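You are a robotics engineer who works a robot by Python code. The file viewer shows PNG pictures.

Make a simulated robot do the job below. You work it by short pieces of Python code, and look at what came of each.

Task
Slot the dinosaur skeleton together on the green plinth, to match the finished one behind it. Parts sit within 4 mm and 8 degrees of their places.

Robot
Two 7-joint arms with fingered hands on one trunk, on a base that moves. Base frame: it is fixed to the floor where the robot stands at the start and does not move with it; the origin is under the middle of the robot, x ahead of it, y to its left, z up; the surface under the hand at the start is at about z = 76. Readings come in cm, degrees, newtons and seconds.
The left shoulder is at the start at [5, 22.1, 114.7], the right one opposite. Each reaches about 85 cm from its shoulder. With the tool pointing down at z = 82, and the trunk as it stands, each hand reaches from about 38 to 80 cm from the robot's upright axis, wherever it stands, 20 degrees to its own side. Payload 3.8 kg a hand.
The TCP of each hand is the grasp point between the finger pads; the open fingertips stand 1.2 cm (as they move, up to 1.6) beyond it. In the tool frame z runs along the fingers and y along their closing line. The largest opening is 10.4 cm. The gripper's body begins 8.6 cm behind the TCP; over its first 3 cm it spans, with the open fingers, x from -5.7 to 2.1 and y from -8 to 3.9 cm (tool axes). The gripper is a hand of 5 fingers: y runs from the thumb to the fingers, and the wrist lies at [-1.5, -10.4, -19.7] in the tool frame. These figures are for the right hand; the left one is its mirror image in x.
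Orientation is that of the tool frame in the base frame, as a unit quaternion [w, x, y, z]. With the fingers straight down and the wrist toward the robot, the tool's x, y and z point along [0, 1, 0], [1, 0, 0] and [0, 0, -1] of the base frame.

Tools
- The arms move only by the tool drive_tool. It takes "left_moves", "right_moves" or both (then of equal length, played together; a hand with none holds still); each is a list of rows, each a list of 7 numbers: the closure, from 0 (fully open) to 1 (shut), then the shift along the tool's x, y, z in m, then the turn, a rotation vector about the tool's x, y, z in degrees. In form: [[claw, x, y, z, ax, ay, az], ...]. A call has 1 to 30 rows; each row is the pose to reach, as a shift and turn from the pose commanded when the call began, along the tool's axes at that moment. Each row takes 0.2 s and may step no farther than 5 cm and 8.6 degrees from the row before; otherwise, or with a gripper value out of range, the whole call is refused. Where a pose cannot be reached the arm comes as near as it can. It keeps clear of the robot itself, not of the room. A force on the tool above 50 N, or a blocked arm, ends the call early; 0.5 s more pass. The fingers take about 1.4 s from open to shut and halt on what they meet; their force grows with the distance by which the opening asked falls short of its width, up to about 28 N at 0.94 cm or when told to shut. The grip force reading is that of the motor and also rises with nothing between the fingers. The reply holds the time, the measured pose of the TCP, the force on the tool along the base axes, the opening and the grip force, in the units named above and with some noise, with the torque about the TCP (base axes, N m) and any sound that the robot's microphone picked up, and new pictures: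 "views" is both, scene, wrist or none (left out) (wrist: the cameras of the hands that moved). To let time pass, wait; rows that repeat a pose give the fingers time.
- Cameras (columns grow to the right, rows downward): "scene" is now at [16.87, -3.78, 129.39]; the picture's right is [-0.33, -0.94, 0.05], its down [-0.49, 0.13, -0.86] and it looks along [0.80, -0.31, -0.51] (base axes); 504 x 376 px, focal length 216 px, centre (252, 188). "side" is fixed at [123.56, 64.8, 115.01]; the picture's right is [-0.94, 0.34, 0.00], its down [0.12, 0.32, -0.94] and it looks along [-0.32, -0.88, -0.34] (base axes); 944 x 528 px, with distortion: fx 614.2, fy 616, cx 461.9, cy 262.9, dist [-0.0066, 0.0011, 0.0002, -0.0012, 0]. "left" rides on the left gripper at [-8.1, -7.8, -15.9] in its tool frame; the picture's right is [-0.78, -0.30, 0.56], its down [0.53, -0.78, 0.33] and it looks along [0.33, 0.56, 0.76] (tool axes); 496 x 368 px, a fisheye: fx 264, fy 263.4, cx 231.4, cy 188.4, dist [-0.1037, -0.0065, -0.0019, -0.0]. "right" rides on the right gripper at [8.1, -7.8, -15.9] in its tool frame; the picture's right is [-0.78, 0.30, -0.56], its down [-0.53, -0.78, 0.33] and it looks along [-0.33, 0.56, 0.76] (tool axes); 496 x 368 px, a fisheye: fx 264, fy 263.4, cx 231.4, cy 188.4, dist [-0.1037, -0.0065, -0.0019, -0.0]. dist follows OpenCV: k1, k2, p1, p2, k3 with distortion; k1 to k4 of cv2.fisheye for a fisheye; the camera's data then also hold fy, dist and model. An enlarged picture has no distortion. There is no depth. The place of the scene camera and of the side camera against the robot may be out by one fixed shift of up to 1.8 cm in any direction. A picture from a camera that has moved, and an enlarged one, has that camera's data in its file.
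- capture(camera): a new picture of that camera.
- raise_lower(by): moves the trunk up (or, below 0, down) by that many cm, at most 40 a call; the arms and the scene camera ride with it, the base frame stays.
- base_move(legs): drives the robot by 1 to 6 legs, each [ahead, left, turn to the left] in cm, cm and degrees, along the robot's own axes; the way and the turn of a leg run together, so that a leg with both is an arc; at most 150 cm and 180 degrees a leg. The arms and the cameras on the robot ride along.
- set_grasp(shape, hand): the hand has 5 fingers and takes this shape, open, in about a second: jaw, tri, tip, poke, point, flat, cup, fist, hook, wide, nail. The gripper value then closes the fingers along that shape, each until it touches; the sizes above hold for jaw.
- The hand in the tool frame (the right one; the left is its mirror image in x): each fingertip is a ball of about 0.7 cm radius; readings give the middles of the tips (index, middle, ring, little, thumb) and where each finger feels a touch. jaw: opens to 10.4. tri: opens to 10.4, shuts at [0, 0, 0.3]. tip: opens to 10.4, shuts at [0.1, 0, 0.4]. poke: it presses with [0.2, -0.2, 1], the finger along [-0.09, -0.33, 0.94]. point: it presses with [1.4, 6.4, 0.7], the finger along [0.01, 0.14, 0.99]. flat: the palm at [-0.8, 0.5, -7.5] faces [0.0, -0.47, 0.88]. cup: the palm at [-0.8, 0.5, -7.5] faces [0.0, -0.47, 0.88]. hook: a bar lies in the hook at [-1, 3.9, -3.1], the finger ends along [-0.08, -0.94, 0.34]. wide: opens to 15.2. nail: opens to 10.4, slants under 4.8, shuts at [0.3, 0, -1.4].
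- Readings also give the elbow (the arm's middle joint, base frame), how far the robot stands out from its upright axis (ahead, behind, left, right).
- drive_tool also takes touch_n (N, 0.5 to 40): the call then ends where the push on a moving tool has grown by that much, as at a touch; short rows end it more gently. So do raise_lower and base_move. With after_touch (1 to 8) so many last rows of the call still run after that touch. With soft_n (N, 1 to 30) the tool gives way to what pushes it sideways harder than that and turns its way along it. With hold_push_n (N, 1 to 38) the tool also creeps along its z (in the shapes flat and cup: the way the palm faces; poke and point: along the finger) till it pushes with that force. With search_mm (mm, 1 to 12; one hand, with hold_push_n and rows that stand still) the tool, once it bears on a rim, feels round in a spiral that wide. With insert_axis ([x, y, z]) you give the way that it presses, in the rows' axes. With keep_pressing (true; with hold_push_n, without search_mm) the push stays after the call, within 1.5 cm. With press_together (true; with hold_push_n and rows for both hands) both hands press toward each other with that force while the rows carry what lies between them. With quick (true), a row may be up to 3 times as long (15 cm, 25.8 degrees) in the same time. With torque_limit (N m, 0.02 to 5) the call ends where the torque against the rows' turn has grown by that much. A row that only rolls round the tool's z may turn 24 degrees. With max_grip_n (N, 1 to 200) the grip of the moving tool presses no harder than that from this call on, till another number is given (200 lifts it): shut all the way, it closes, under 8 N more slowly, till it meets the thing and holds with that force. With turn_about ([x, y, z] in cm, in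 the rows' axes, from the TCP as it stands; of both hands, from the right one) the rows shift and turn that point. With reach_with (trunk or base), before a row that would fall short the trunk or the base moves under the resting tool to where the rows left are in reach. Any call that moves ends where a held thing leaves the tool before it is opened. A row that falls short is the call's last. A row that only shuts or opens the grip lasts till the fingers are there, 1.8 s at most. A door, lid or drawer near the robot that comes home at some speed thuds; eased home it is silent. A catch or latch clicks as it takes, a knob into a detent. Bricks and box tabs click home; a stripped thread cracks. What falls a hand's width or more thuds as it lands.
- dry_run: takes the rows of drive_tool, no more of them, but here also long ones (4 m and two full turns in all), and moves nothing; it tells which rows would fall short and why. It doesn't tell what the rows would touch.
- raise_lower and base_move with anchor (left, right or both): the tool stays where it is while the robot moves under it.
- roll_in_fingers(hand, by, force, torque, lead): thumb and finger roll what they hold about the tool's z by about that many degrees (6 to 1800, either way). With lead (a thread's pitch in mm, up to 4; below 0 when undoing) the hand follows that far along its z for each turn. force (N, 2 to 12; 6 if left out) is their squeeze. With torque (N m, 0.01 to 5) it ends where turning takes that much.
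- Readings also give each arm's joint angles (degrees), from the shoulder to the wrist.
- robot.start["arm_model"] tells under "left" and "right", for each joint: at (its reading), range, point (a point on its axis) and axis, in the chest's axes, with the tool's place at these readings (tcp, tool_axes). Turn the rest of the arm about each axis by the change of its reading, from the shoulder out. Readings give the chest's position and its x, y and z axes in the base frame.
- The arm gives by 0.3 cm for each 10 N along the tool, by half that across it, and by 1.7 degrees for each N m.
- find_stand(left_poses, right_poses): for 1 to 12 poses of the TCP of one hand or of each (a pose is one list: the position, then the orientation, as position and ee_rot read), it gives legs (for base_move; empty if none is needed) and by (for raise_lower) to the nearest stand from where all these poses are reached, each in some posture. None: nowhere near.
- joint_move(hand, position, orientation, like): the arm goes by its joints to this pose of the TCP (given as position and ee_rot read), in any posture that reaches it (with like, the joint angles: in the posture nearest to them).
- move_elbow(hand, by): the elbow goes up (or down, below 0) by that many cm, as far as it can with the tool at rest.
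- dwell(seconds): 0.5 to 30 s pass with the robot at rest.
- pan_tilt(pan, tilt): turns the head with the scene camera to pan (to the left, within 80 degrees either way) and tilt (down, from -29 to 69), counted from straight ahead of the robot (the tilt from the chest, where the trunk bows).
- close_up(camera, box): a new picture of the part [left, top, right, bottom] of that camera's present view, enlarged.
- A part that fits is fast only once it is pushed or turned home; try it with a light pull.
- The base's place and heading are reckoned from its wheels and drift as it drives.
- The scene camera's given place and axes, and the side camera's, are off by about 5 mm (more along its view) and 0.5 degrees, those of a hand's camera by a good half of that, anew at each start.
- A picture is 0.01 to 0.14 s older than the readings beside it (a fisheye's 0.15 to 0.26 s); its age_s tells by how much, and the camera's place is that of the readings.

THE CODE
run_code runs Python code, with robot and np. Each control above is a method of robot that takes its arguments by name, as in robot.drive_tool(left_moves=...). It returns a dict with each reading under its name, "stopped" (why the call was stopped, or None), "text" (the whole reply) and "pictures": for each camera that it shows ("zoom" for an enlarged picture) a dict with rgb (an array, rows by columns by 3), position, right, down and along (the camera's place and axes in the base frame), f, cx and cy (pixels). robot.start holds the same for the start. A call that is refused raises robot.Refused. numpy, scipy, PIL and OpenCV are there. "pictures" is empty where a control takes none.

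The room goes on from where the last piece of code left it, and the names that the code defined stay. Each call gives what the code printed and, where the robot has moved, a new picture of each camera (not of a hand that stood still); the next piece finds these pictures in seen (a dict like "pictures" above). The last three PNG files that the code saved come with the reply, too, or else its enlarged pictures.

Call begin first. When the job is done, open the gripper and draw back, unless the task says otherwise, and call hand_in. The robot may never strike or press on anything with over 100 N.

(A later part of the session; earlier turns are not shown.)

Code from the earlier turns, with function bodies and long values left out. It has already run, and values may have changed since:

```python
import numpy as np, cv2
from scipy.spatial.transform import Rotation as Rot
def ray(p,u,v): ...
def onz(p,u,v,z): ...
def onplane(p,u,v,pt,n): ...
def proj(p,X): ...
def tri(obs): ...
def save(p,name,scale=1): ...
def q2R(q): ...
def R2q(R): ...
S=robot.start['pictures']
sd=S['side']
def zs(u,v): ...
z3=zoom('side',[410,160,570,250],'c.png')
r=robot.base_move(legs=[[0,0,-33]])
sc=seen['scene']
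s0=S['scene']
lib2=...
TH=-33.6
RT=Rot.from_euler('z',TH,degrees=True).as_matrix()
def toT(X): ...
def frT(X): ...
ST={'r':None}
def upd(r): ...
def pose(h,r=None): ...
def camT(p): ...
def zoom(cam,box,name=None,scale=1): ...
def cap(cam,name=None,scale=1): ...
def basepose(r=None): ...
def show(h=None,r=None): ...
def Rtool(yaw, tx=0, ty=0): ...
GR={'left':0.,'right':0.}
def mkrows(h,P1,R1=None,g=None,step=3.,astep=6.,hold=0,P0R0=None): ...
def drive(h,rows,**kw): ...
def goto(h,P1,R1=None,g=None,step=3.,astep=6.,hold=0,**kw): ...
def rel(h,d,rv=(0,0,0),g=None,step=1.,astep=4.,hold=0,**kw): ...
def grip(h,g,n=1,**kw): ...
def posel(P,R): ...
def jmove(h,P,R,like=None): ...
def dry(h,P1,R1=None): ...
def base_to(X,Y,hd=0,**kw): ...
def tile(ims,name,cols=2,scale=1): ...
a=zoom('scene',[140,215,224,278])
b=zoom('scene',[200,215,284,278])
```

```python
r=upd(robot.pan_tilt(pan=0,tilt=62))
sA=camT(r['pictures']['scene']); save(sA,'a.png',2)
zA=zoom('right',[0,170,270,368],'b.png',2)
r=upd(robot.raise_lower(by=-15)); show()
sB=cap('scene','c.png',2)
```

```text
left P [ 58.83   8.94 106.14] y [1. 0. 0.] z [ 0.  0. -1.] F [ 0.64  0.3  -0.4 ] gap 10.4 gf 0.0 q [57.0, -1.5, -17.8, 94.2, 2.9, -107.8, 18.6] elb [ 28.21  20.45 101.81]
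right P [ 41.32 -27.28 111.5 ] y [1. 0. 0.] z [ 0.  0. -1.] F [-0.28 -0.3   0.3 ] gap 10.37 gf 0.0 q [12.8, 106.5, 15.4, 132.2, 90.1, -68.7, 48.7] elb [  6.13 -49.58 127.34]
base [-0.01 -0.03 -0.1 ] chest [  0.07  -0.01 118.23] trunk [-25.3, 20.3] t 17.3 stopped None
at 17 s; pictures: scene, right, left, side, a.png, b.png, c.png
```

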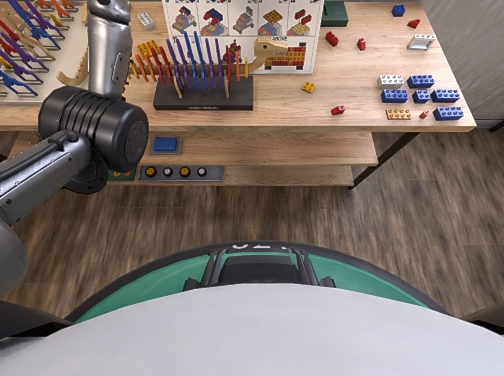

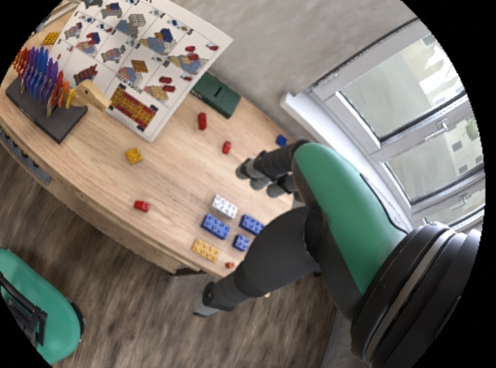

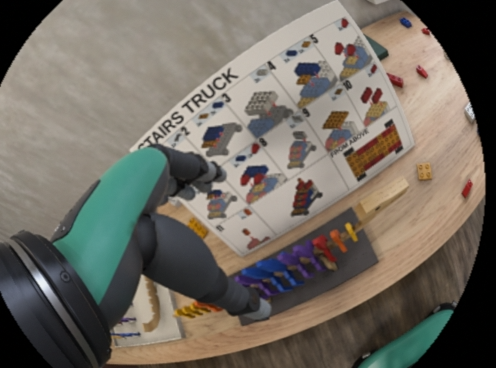

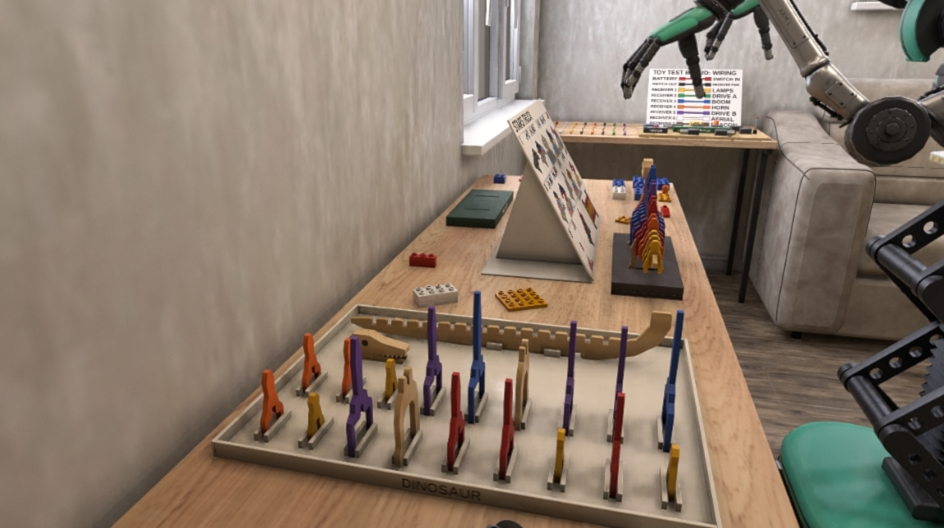

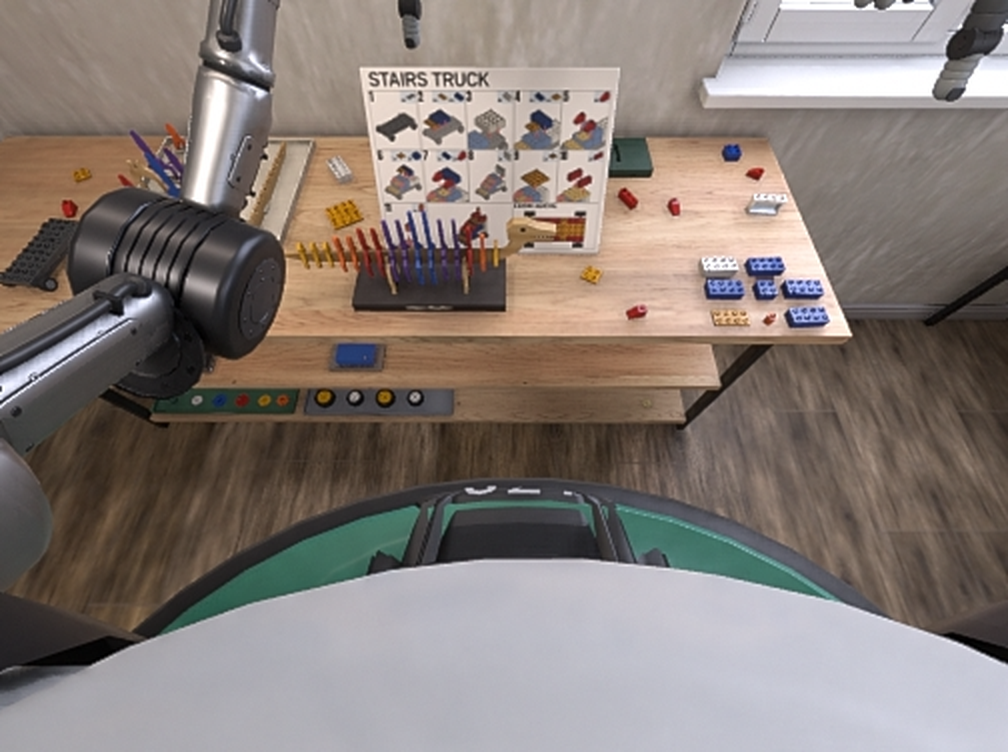

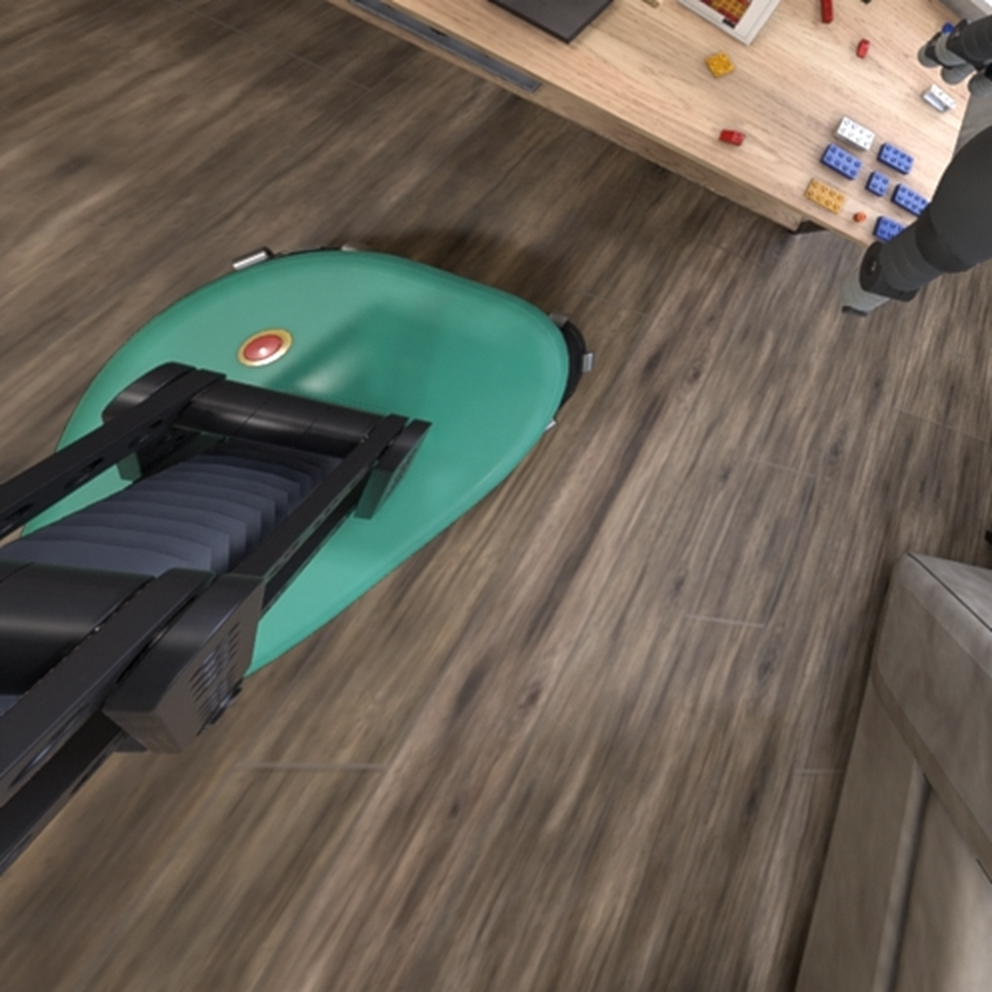

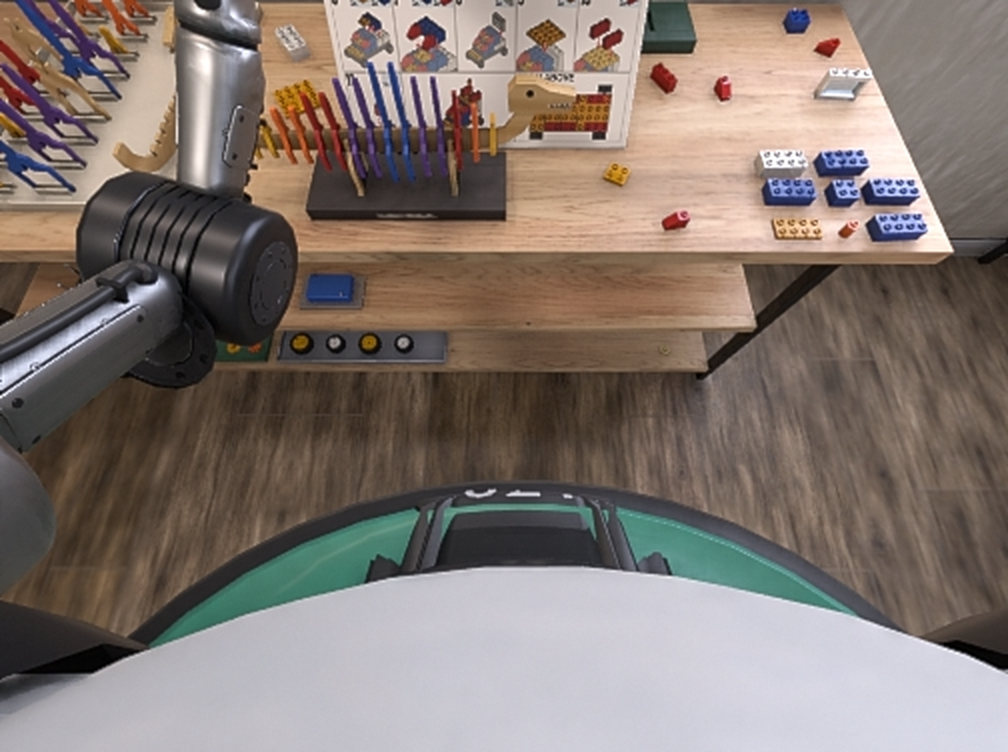

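```python
sd=camT(S['side']); s0=camT(S['scene']); scT=camT(sc)
print(tri([(sA,721/2,386/2),(sB,755/2,328/2),(scT,750/2,632/2)]))
print(tri([(sA,686/2,421/2),(sB,709/2,370/2),(scT,718/2,676/2),(zA,797/2,226/2)]))
print(tri([(sA,683/2,429/2),(sB,700/2,379/2),(scT,714/2,687/2),(zA,793/2,234/2)]))
print(tri([(sA,850/2,336/2),(sB,952/2,255/2),(scT,878/2,580/2)]))
print(tri([(sA,454/2,414/2),(sB,445/2,361/2),(scT,444/2,668/2),(zA,537/2,91/2)]))
for z in [10,20,30,35]:
    print(z,onz(zA,430/2,265/2,z),onz(zA,590/2,360/2,z),onz(zA,560/2,316/2,z),onz(zA,262/2,248/2,z))
print('floor wall',onz(sA,900/2,320/2,0),'sofa',onz(zA,910/2,553/2,0),onz(zA,910/2,553/2,60))
for zz,ys in [(89,[0,-33]),(80,[-13,-28])]:
  for h in ['left','right']:
    rr=robot.find_stand(**{h+'_poses':[posel([97.5,y,zz],Rtool(0)) for y in ys]}); print(h,zz,rr['text'])
```

```text
(array([ 61.79, -61.37,  32.6 ]), [0.09, 0.06, 0.08])
(array([ 60.77, -60.04,   8.7 ]), [0.2, 0.44, 0.24, 0.43])
(array([ 60.28, -61.15,   1.8 ]), [0.52, 0.49, 0.67, 0.76])
(array([ 50.99, -64.01,  75.48]), [0.33, 0.37, 0.2])
(array([62.97, 16.92,  8.61]), [0.21, 0.78, 0.18, 0.7])
10 [23.3   7.41 10.  ] [ 16.57 -28.95  10.  ] [ 22.2  -18.52  10.  ] [17.88 29.13 10.  ]
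20 [24.08  5.38 20.  ] [ 17.86 -28.22  20.  ] [ 23.07 -18.58  20.  ] [19.08 25.46 20.  ]
30 [24.87  3.36 30.  ] [ 19.16 -27.49  30.  ] [ 23.94 -18.64  30.  ] [20.27 21.8  30.  ]
35 [25.26  2.35 35.  ] [ 19.81 -27.13  35.  ] [ 24.38 -18.67  35.  ] [20.87 19.96 35.  ]
floor wall [ 107.21 -157.66    0.  ] sofa [  -5.06 -136.42    0.  ] [ 11.29 -87.01  60.  ]
left 89 legs: [[30.0, -30.0, 0.0], [0.0, 0.0, -15.0]]
by: -10.0
right 89 legs: [[30.0, 0.0, 0.0], [0.0, 0.0, 15.0]]
by: -10.0
left 80 legs: [[30.0, -30.0, 0.0]]
by: -20.0
right 80 legs: [[30.0, 0.0, 0.0]]
by: -20.0
at 17 s; pictures: scene, side
```

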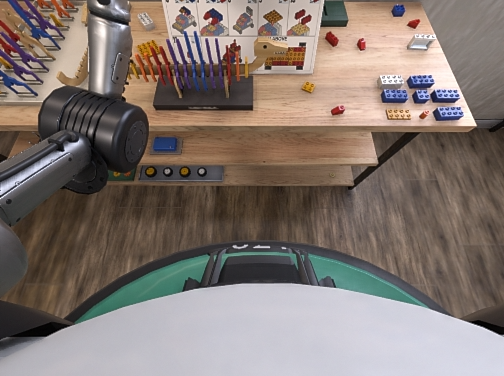

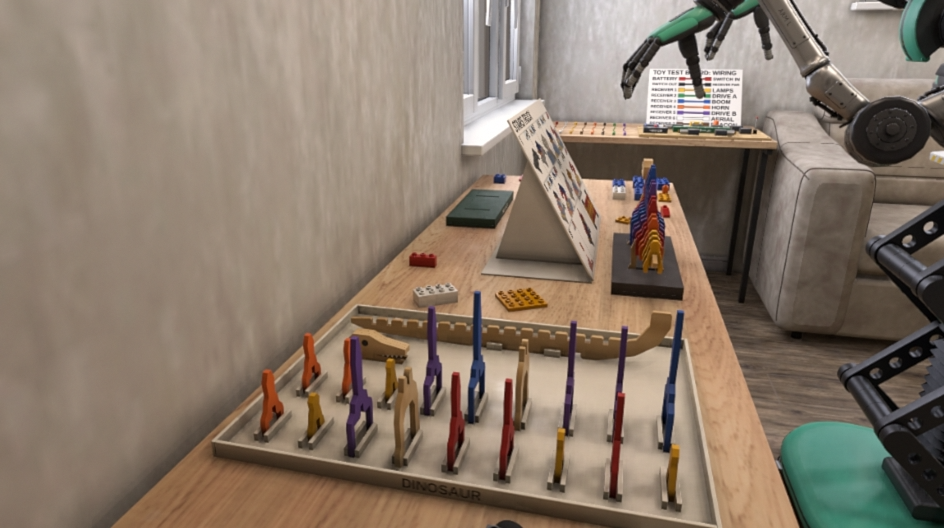

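```python
print('knee',onplane(sd,868,245,[0,10,0],[0,1,0]),onplane(sd,838,372,[0,12,0],[0,1,0]))
ims=[];ims2=[]
for shp in ['tip','tri']:
    r=upd(robot.set_grasp(shape=shp,hand='left')); print(shp,r['left_fingertips'],r['left_finger_gap'])
    for g in [0.7,0.88]:
        r=grip('left',g,2); print(g,r['left_fingertips'],r['left_finger_gap'])
        ims.append(zoom('side',[590,0,800,118])); ims2.append(zoom('left',[80,100,340,340]))
tile(ims,'a.png',2); tile(ims2,'b.png',2,1.5)
```

```text
knee [23.45 10.   82.67] [24.25 12.   59.26]
tip [[-0.12, 5.75, 0.27], [0.9, -0.4, -4.2], [2.48, -0.63, -5.19], [3.67, -0.9, -5.64], [-0.04, -5.84, 0.14]] 10.32
0.7 [[0.01, 2.26, 0.39], [0.89, -0.3, -4.69], [2.5, -0.72, -5.47], [3.59, -0.82, -6.13], [0.02, -2.4, 0.29]] 2.9
0.88 [[-0.09, 1.22, 0.39], [0.89, -0.3, -4.69], [2.47, -0.73, -5.59], [3.59, -0.82, -6.13], [0.05, -1.28, 0.27]] 1.08
tri [[-0.56, 5.56, 0.44], [0.78, 5.27, 0.38], [2.52, -0.64, -5.46], [3.59, -0.82, -6.13], [0.0, -5.85, 0.19]] 9.59
0.7 [[-0.89, 2.33, 0.43], [0.97, 2.31, 0.37], [2.52, -0.64, -5.46], [3.59, -0.82, -6.13], [0.02, -2.27, 0.24]] 3.15
0.88 [[-0.82, 1.13, 0.36], [0.88, 1.29, 0.38], [2.52, -0.64, -5.46], [3.59, -0.82, -6.13], [0.01, -1.33, 0.26]] 1.0
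at 26 s; pictures: scene, left, side, a.png, b.png
```

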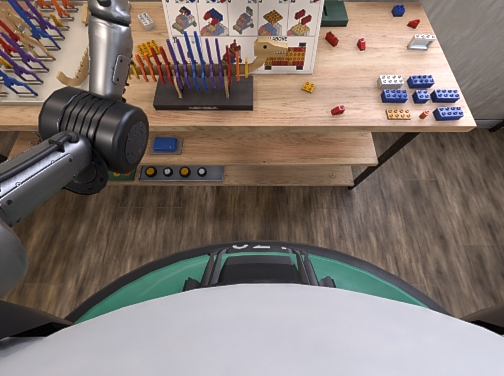

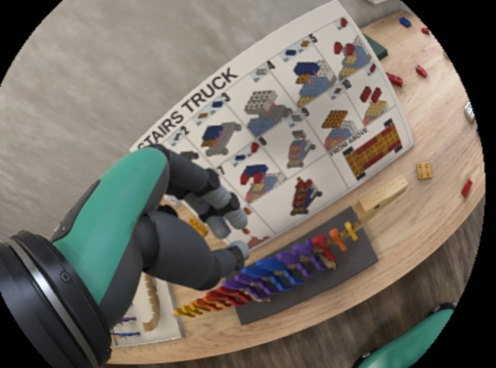

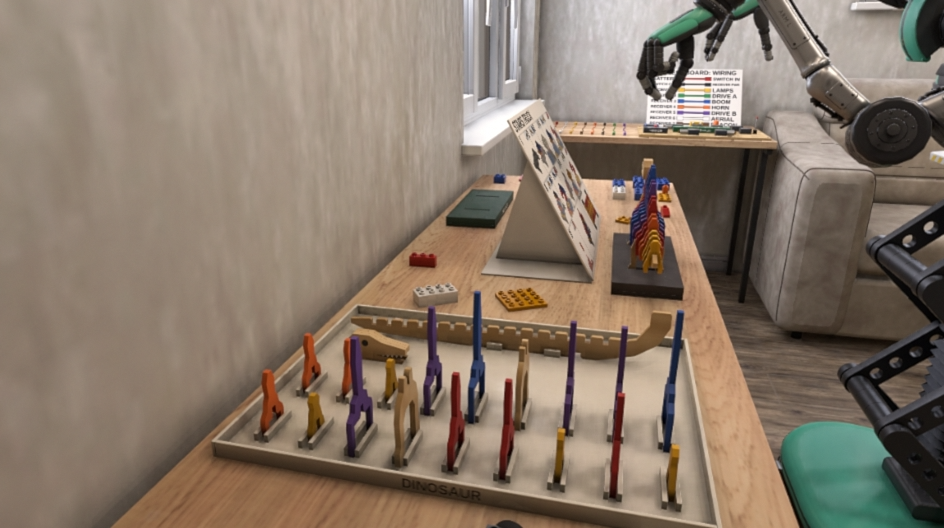

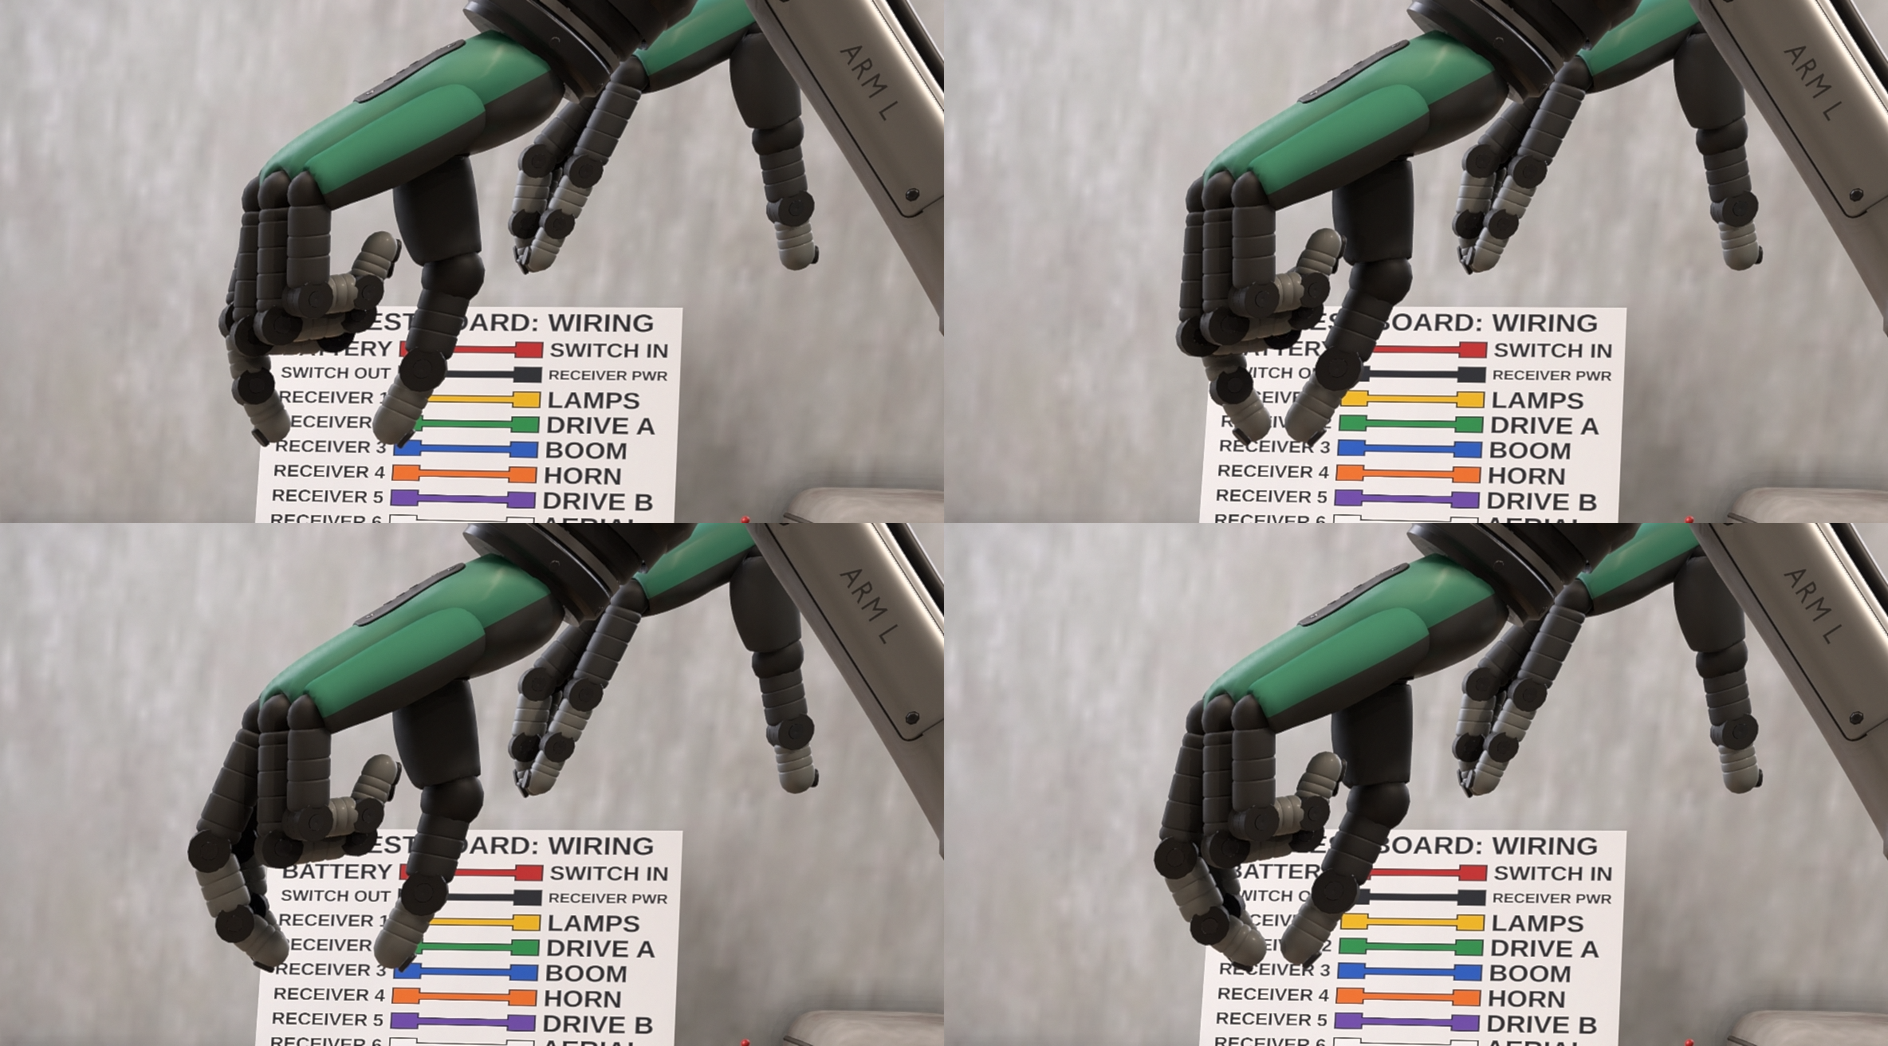

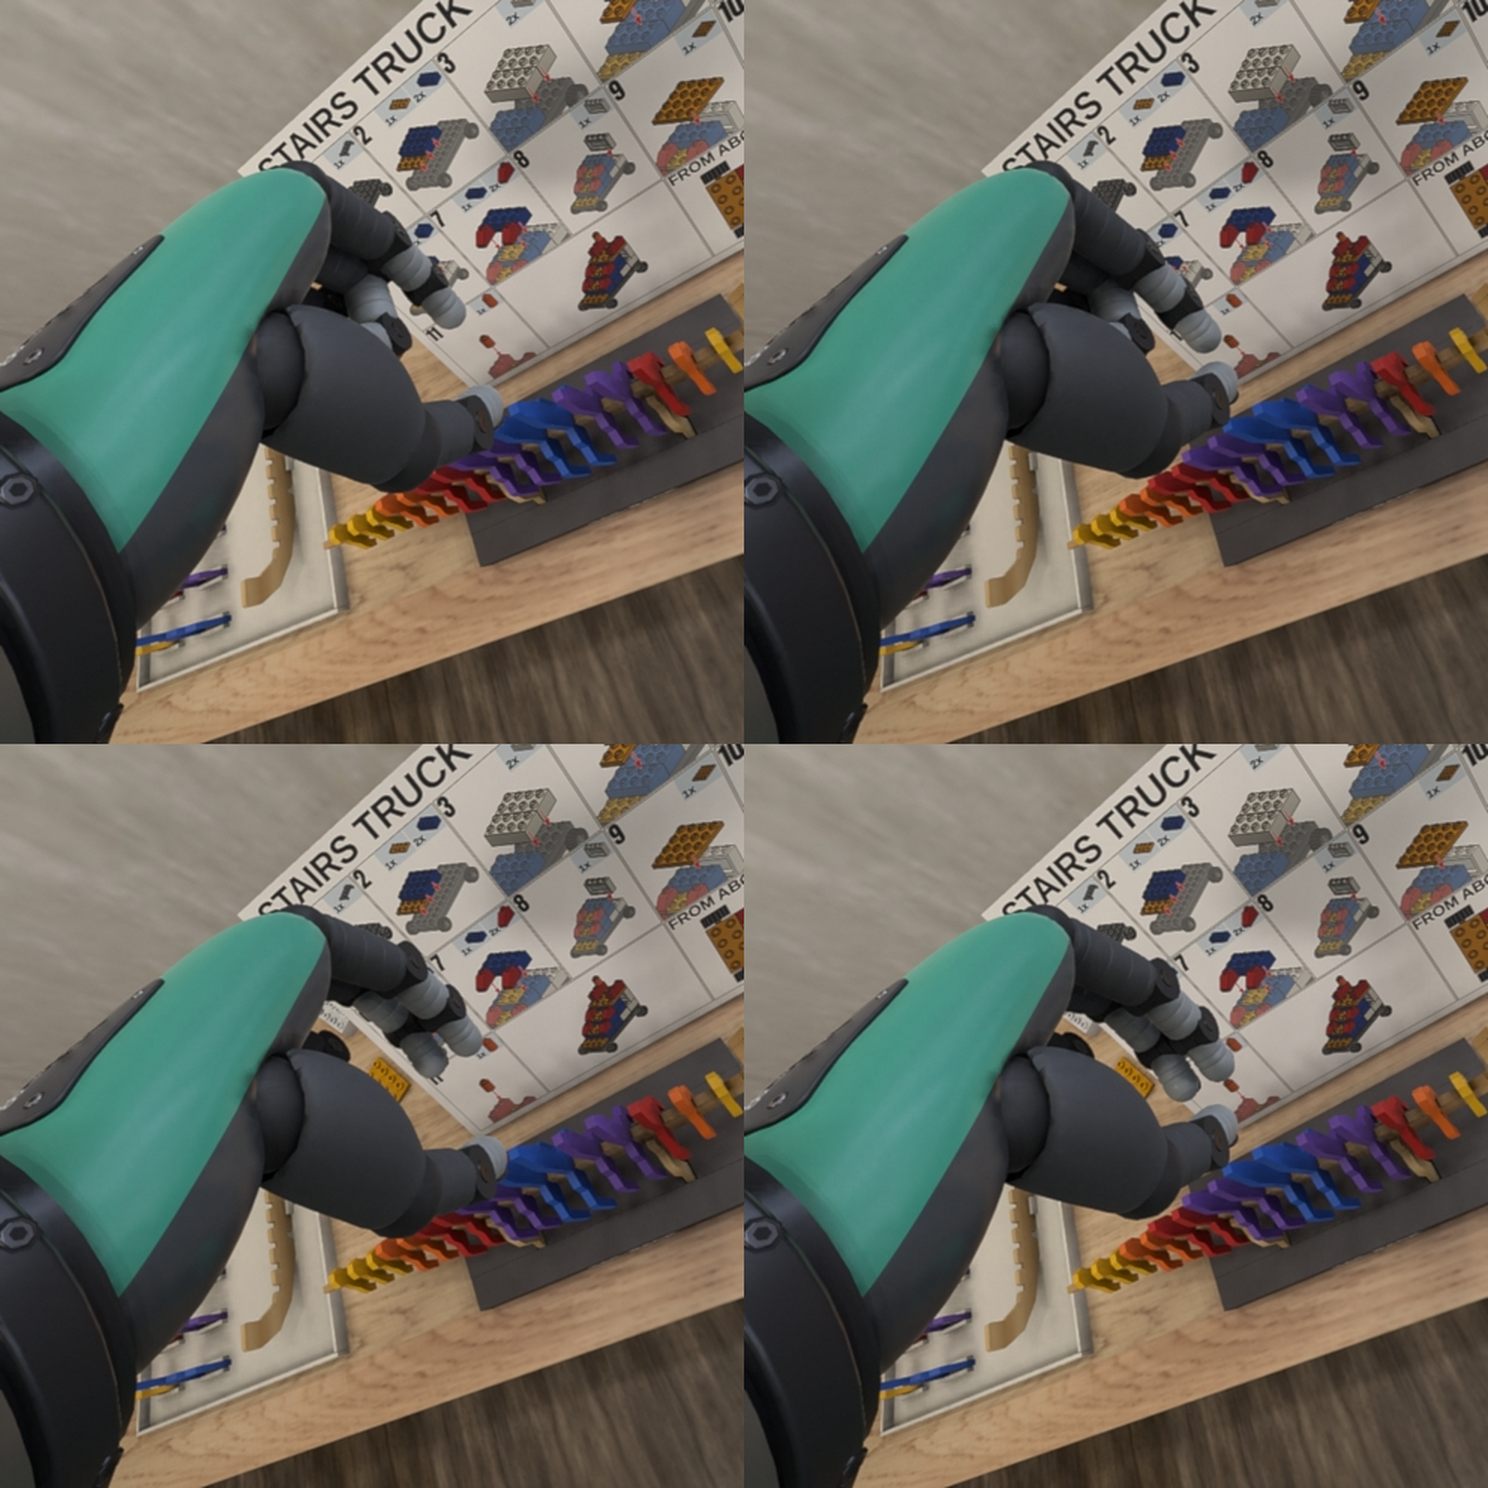

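```python
r=goto('left',[45,25,122],Rtool(0)); show('left')
samples=[];ims=[]
for by in [0,-8,-8,-9]:
    if by: r=upd(robot.raise_lower(by=by))
    r=ST['r']
    samples.append((toT(r['chest position']),toT(r['chest axes'])))
    print(samples[-1][0],np.degrees(np.arcsin(-samples[-1][1][0][2])),r['stands out'],r['trunk travel left (down, up)'],r['stopped'])
    p=cap('side'); ims.append(p['rgb'][:,560:])
tile(ims,'a.png',4,1.25); show()
```

```text
left P [ 44.99  24.82 121.96] y [ 1.  0. -0.] z [-0. -0. -1.] F [ 0.61 -0.2   0.9 ] gap 1.18 gf 0.0 q [85.0, 52.4, -30.7, 113.6, 70.1, -115.6, 42.0] elb [ 23.41  44.29 116.58]
base [-0.01 -0.03 -0.1 ] chest [  0.1    0.01 118.26] trunk [-25.3, 20.3] t 28.7 stopped None
[  0.1    0.01 118.26] 6.251909282772815 [50.4, 37.4, 52.3, 57.5] [-25.3, 20.3] None
[  3.1   -0.05 109.58] 12.145794289405599 [50.3, 37.4, 53.7, 58.2] [-17.3, 28.3] None
[  6.56  -0.1  100.87] 19.311268139166405 [50.2, 37.4, 55.0, 58.4] [-9.3, 36.3] None
[11.69  0.05 89.44] 30.33135236327139 [50.2, 37.4, 55.8, 58.4] [-0.3, 45.3] None
left P [44.91 24.91 97.22] y [1. 0. 0.] z [ 0.  0. -1.] F [-0.8  -0.05 -0.7 ] gap 1.18 gf 0.1 q [138.2, 67.0, -46.8, 121.5, 97.0, -115.6, 53.2] elb [27.13 48.21 93.52]
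right P [ 41.31 -27.28  86.41] y [ 1.  0. -0.] z [-0.  0. -1.] F [ 0.42 -0.08  0.4 ] gap 10.38 gf 0.1 q [52.4, 80.2, 29.6, 143.0, 96.1, -106.3, 50.3] elb [ 18.86 -50.81  85.08]
base [-0.01 -0.03 -0.1 ] chest [11.69  0.05 89.44] trunk [-0.3, 45.3] t 33.4 stopped None
at 33 s; pictures: scene, right, left, side, a.png
```

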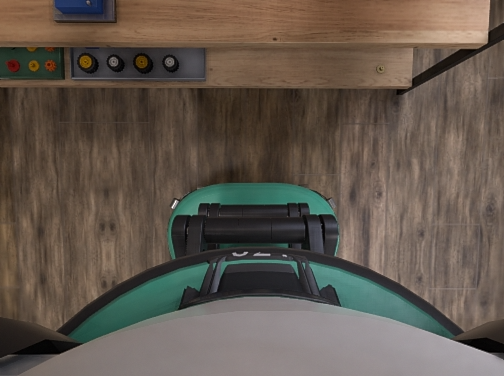

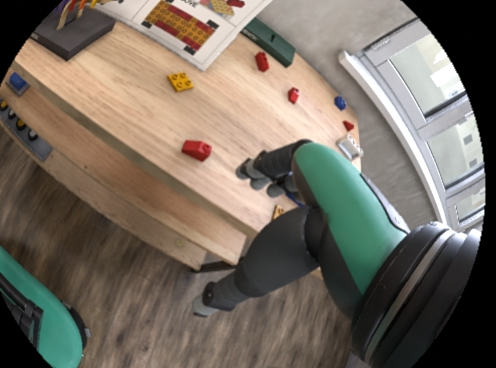

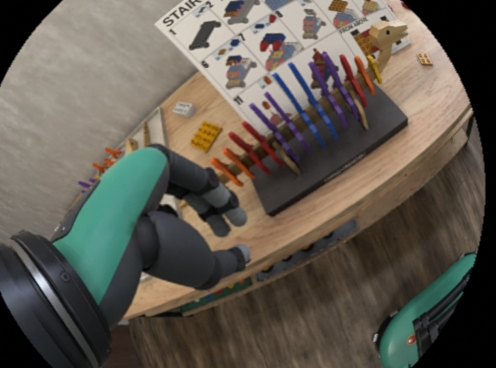

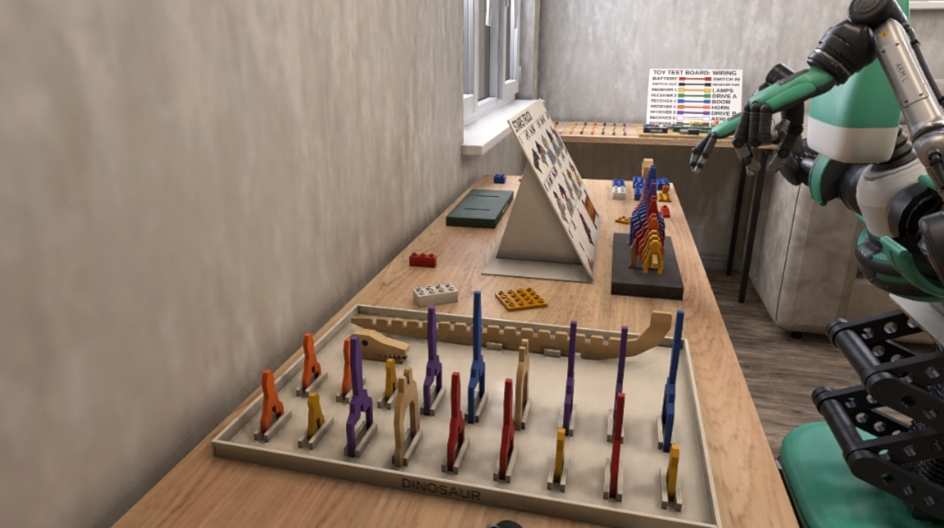

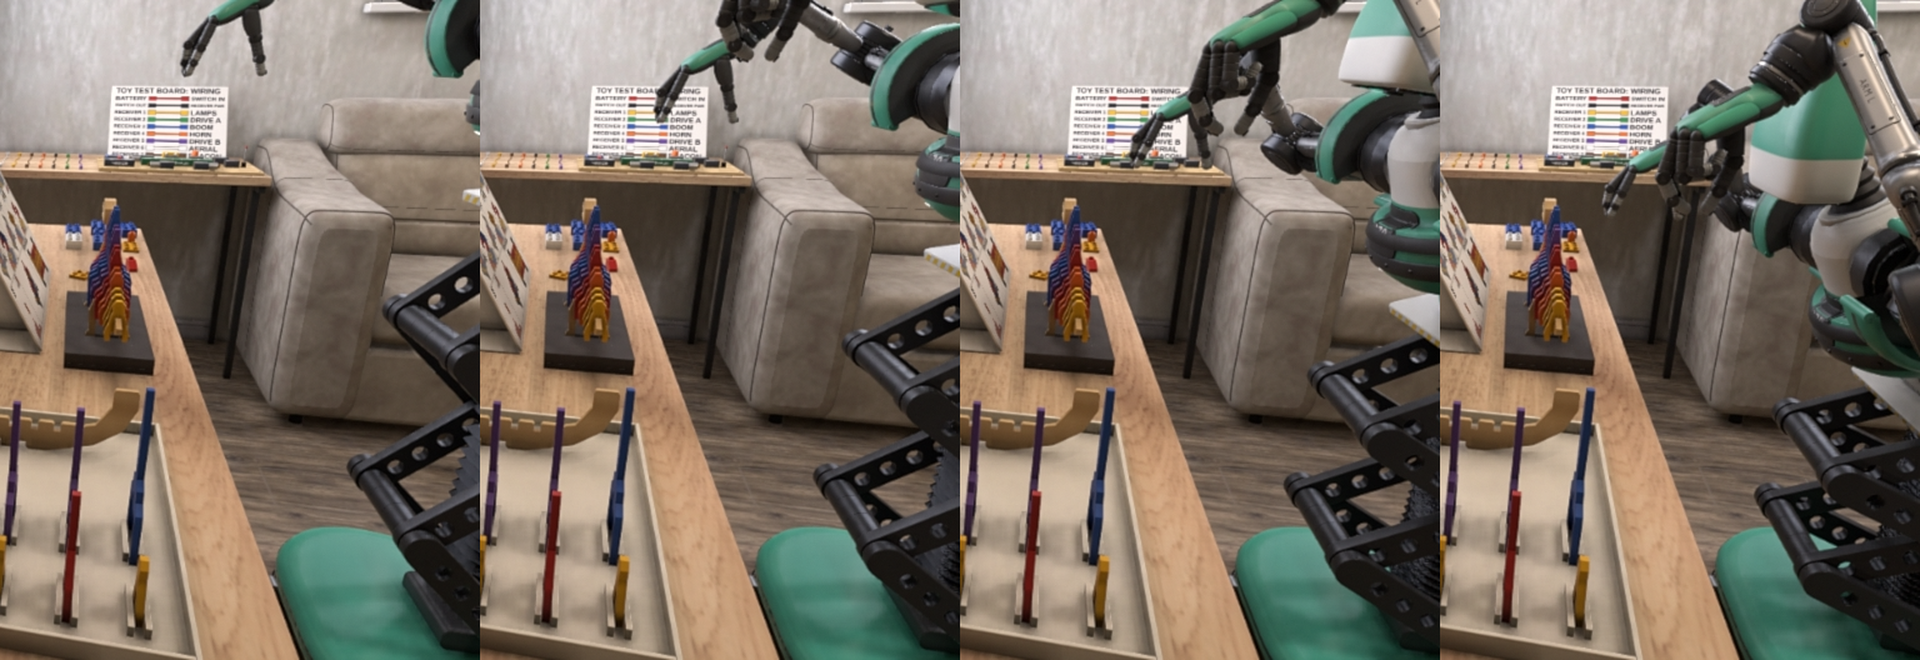

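```python
sC=camT(seen['scene'])
print('knee tri',tri([(sd,829,324),(sC,335,219)]),'base front',onz(sC,255,183,30),onz(sC,255,183,25))
for uv in [(868,245),(852,275),(840,300),(828,328)]: print(onplane(sd,*uv,[0,-13,0],[0,1,0]))
lib3=r'''
from scipy.optimize import least_squares
AM=robot.start['arm_model']
def fk(h,q):
    m=AM[h]; T=np.eye(4); pts=[];axs=[]
    for i in range(7):
        p=np.array(m['point'][i]);a=np.array(m['axis'][i]);a=a/np.linalg.norm(a)
        pts.append(T[:3,:3]@p+T[:3,3]); axs.append(T[:3,:3]@a)
        R=Rot.from_rotvec(a*np.radians(q[i]-m['at'][i])).as_matrix()
        A=np.eye(4);A[:3,:3]=R;A[:3,3]=p-R@p; T=T@A
    return T[:3,:3]@np.array(m['tcp'])+T[:3,3], T[:3,:3]@np.array(m['tool_axes']).T, np.array(pts),np.array(axs)
CH=np.array([[89.44,11.69,30.33],[100.87,6.56,19.31],[109.58,3.1,12.15],[115.22,1.16,8.11],[118.26,0.1,6.25],[133.3,-2.7,0.52],[140,-2.9,0]])
def chest(b,z):
    Rz=Rot.from_euler('z',b[2],degrees=True).as_matrix()
    return np.array([b[0],b[1],0])+Rz@np.array([np.interp(z,CH[:,0],CH[:,1]),0,z]), Rz@Rot.from_euler('y',np.interp(z,CH[:,0],CH[:,2]),degrees=True).as_matrix()
def chest_now(r=None):
    r=r or ST['r']; return toT(r['chest position']), toT(r['chest axes']).T
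def fkw(h,q,C):
    P,R,pts,axs=fk(h,q); return C[0]+C[1]@P, C[1]@R, C[0]+pts@C[1].T, axs@C[1].T
def ik(h,P,R,C,q0,wq=0.002,margin=3,elb=None):
    rg=np.array(AM[h]['range']); lo=rg[:,0]+margin; hi=rg[:,1]-margin
    q0=np.clip(q0,lo+1e-3,hi-1e-3)
    def f(q):
        p,r,pts,_=fkw(h,q,C)
        e=[p-P,np.degrees(Rot.from_matrix(r@R.T).as_rotvec())*0.5,wq*(q-q0)]
        if elb is not None: e.append([0.02*(pts[3][2]-elb)])
        return np.concatenate(e)
    s=least_squares(f,q0,bounds=(lo,hi),max_nfev=60)
    return s.x, np.linalg.norm(s.fun[:6])
'''
open('lib3.py','w').write(lib3); exec(lib3)
for h in ['left','right']:
    P,R,pts,_=fkw(h,ST['r'][h+'_joint angles'],chest_now()); print(P,pose(h)[0],pts[3],toT(ST['r'][h+'_elbow']))
# close looks at the finished model while low
a=zoom('left',[200,30,420,200],'a.png',2)
r=upd(robot.raise_lower(by=25)); show()
```

```text
knee tri (array([ 18.7 , -13.29,  57.75]), [0.34, 0.34]) base front [24.29 -0.85 30.  ] [24.19 -0.92 25.  ]
[ 14.52 -13.    76.05]
[ 16.18 -13.    69.35]
[ 17.37 -13.    63.57]
[ 18.46 -13.    56.89]
[44.92 24.98 97.34] [44.91 24.91 97.22] [27.17 48.23 93.49] [27.13 48.21 93.52]
[ 41.45 -27.29  86.43] [ 41.31 -27.28  86.41] [ 18.92 -51.07  85.15] [ 18.86 -50.81  85.08]
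left P [ 45.11  24.87 121.84] y [ 1. -0. -0.] z [-0.  0. -1.] F [-0.11 -0.19  0.2 ] gap 1.18 gf 0.2 q [90.9, 57.0, -38.3, 113.4, 74.9, -111.0, 43.3] elb [ 21.72  45.81 118.18]
right P [ 41.59 -27.49 111.15] y [ 1.    0.   -0.01] z [-0.01 -0.   -1.  ] F [-0.14  0.39 -0.3 ] gap 10.38 gf 0.1 q [13.7, 108.7, 14.0, 131.9, 91.6, -67.1, 48.3] elb [  5.59 -49.56 128.05]
base [-0.   -0.04 -0.1 ] chest [  0.31   0.02 117.98] trunk [-25.3, 20.3] t 37.0 stopped None
at 37 s; pictures: scene, right, left, side, a.png
```

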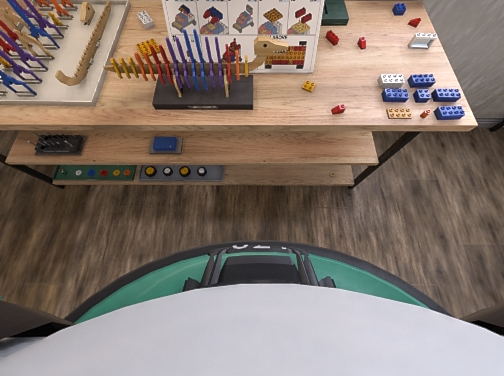

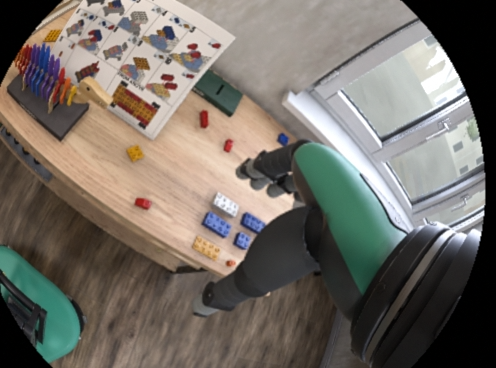

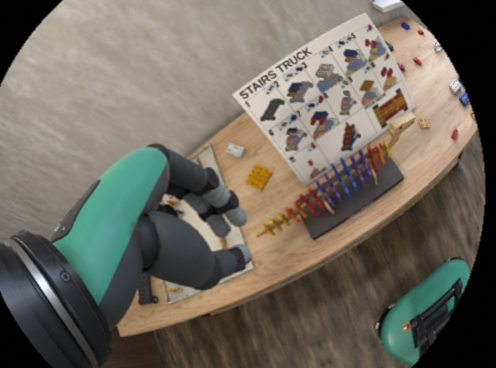

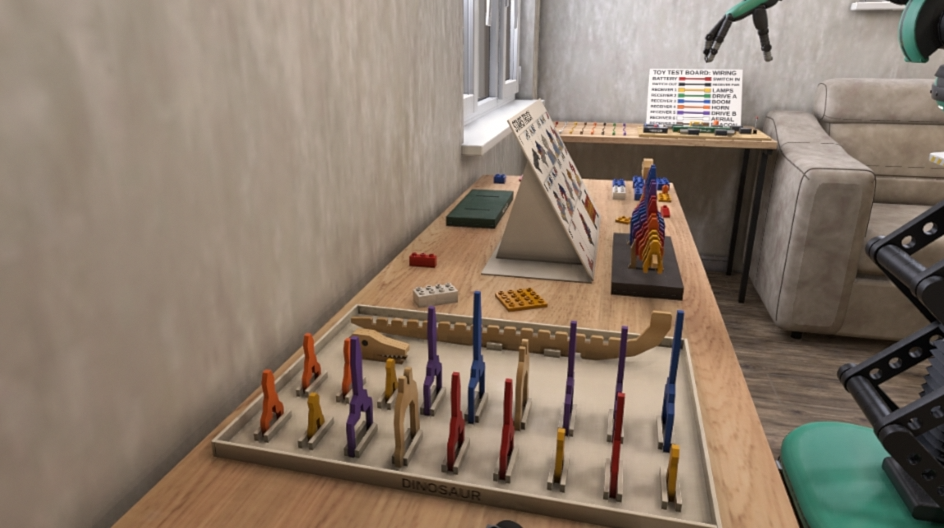

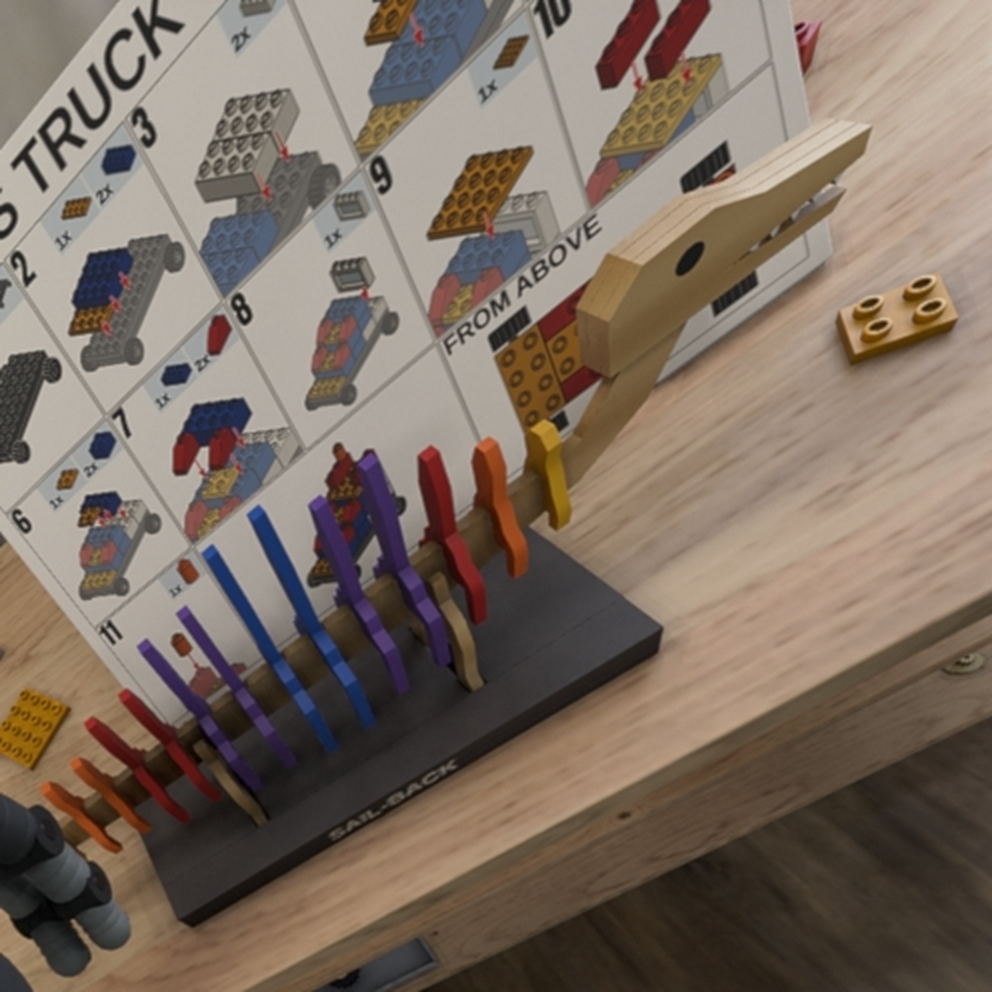

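```python
np.set_printoptions(precision=4)
for i in range(4):
    r=robot.capture(camera='left'); p=r['pictures']['left']; print(p['position'],p['right'],p['along'],[k for k in r.keys()][:6])
z=robot.close_up(camera='left',box=[200,60,440,300]); print(z['text']); z=z['pictures']['zoom']; print({k:v for k,v in z.items() if k!='rgb'},z['rgb'].shape)
z=robot.close_up(camera='left',box=[220,200,282,246]); print(z['text']); z=z['pictures']['zoom']; print({k:v for k,v in z.items() if k!='rgb'},z['rgb'].shape)
for i in range(3):
    r=upd(robot.dwell(seconds=0.5)); print(r['left_position'],r['left_ee_rot'],r['left_contact_force'],r['left_moment'],r['robot x, y, heading'])
print(r['text'])
P,R=pose('left'); c=camT(p); print(R.T@(c['position']-P), R.T@c['right'],R.T@c['down'],R.T@c['along'])
np.set_printoptions(precision=2)
import os; print(os.cpu_count(), cv2.__version__)
```

```text
[ 40.44  -6.64 137.83] [-0.6783 -0.4783 -0.5578] [ 0.6461 -0.0269 -0.7628] ['stopped', 'text', 'taken', 'pictures']
[ 40.44  -6.64 137.83] [-0.6783 -0.4783 -0.5578] [ 0.6461 -0.0269 -0.7628] ['stopped', 'text', 'taken', 'pictures']
[ 40.44  -6.64 137.83] [-0.6783 -0.4783 -0.5578] [ 0.6461 -0.0269 -0.7628] ['stopped', 'text', 'taken', 'pictures']
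[ 40.44  -6.64 137.83] [-0.6783 -0.4783 -0.5578] [ 0.6461 -0.0269 -0.7628] ['stopped', 'text', 'taken', 'pictures']
1.10 times; it has an f, cx and cy of its own
{'position': array([ 40.44,  -6.64, 137.83]), 'right': array([-0.6783, -0.4783, -0.5578]), 'down': array([-0.3498,  0.8778, -0.3273]), 'along': array([ 0.6461, -0.0269, -0.7628]), 'f': 290.3, 'cx': 43.9, 'cy': 275.7, 'age_s': 0.238} (496, 496, 3)
7.01 times; it has an f, cx and cy of its own
{'position': array([ 40.44,  -6.64, 137.83]), 'right': array([-0.6783, -0.4783, -0.5578]), 'down': array([-0.3498,  0.8778, -0.3273]), 'along': array([ 0.6461, -0.0269, -0.7628]), 'f': 1850.3, 'cx': 104.3, 'cy': -2.8, 'age_s': 0.238} (496, 496, 3)
[51.36, -4.13, 121.91] [-0.002, 0.881, 0.472, 0.0] [-0.5, -0.7, -0.2] [-0.01, 0.0, 0.0] [-0.03, -0.02, -33.7]
[51.33, -4.12, 121.94] [-0.002, 0.881, 0.472, 0.0] [0.2, -0.2, -0.7] [-0.02, 0.02, 0.0] [-0.03, -0.02, -33.7]
[51.33, -4.11, 121.96] [-0.002, 0.881, 0.472, 0.0] [0.5, -0.8, -0.5] [-0.02, 0.02, 0.0] [-0.03, -0.02, -33.7]
time_s: 38.5
left_position: [51.33, -4.11, 121.96]
left_ee_rot: [-0.002, 0.881, 0.472, 0.0]
left_contact_force: [0.5, -0.8, -0.5]
left_mean force: [0.14, 0.01, 0.22]
left_moment: [-0.02, 0.02, 0.0]
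left_finger_gap: 1.18
left_finger_force: 0.1
left_shape: tri
left_fingertips: [[-0.89, 1.25, 0.38], [0.88, 1.29, 0.38], [2.52, -0.64, -5.46], [3.59, -0.82, -6.13], [0.02, -1.41, 0.32]]
left_joint angles: [91.1, 56.9, -38.3, 113.3, 74.9, -111.1, 43.3]
left_elbow: [43.44, 26.14, 118.18]
right_position: [19.4, -45.69, 111.13]
right_ee_rot: [-0.002, 0.881, 0.473, -0.003]
right_contact_force: [-0.6, 0.2, -0.5]
right_mean force: [-0.04, -0.03, 0.36]
right_moment: [0.01, 0.01, 0.0]
right_finger_gap: 10.38
right_finger_force: 0.0
right_shape: jaw
right_fingertips: [[0.54, 5.83, 0.26], [-1.06, 5.87, 0.37], [-2.8, 5.89, 0.05], [-4.22, 5.71, -1.89], [-0.01, -5.91, 0.2]]
right_joint angles: [13.9, 108.6, 14.0, 131.9, 91.6, -67.2, 48.3]
right_elbow: [-22.77, -44.37, 128.05]
trunk travel left (down, up): [-25.3, 20.3]
robot x, y, heading: [-0.03, -0.02, -33.7]
stands out: [50.4, 37.4, 53.5, 57.3]
chest position: [0.19, -0.07, 117.99]
chest axes: [[0.8286, -0.5488, -0.1105], [0.5521, 0.8338, 0.0], [0.0922, -0.061, 0.9939]]
head pan, tilt: [0.0, 62.1]
[ -8.109   -7.7208 -15.8582] [-0.775  -0.2978  0.5574] [ 0.5364 -0.7763  0.3311] [0.3341 0.5555 0.7615]
2 4.12.0
at 39 s; pictures: scene, side, 060_zoom.png, 061_zoom.png
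```

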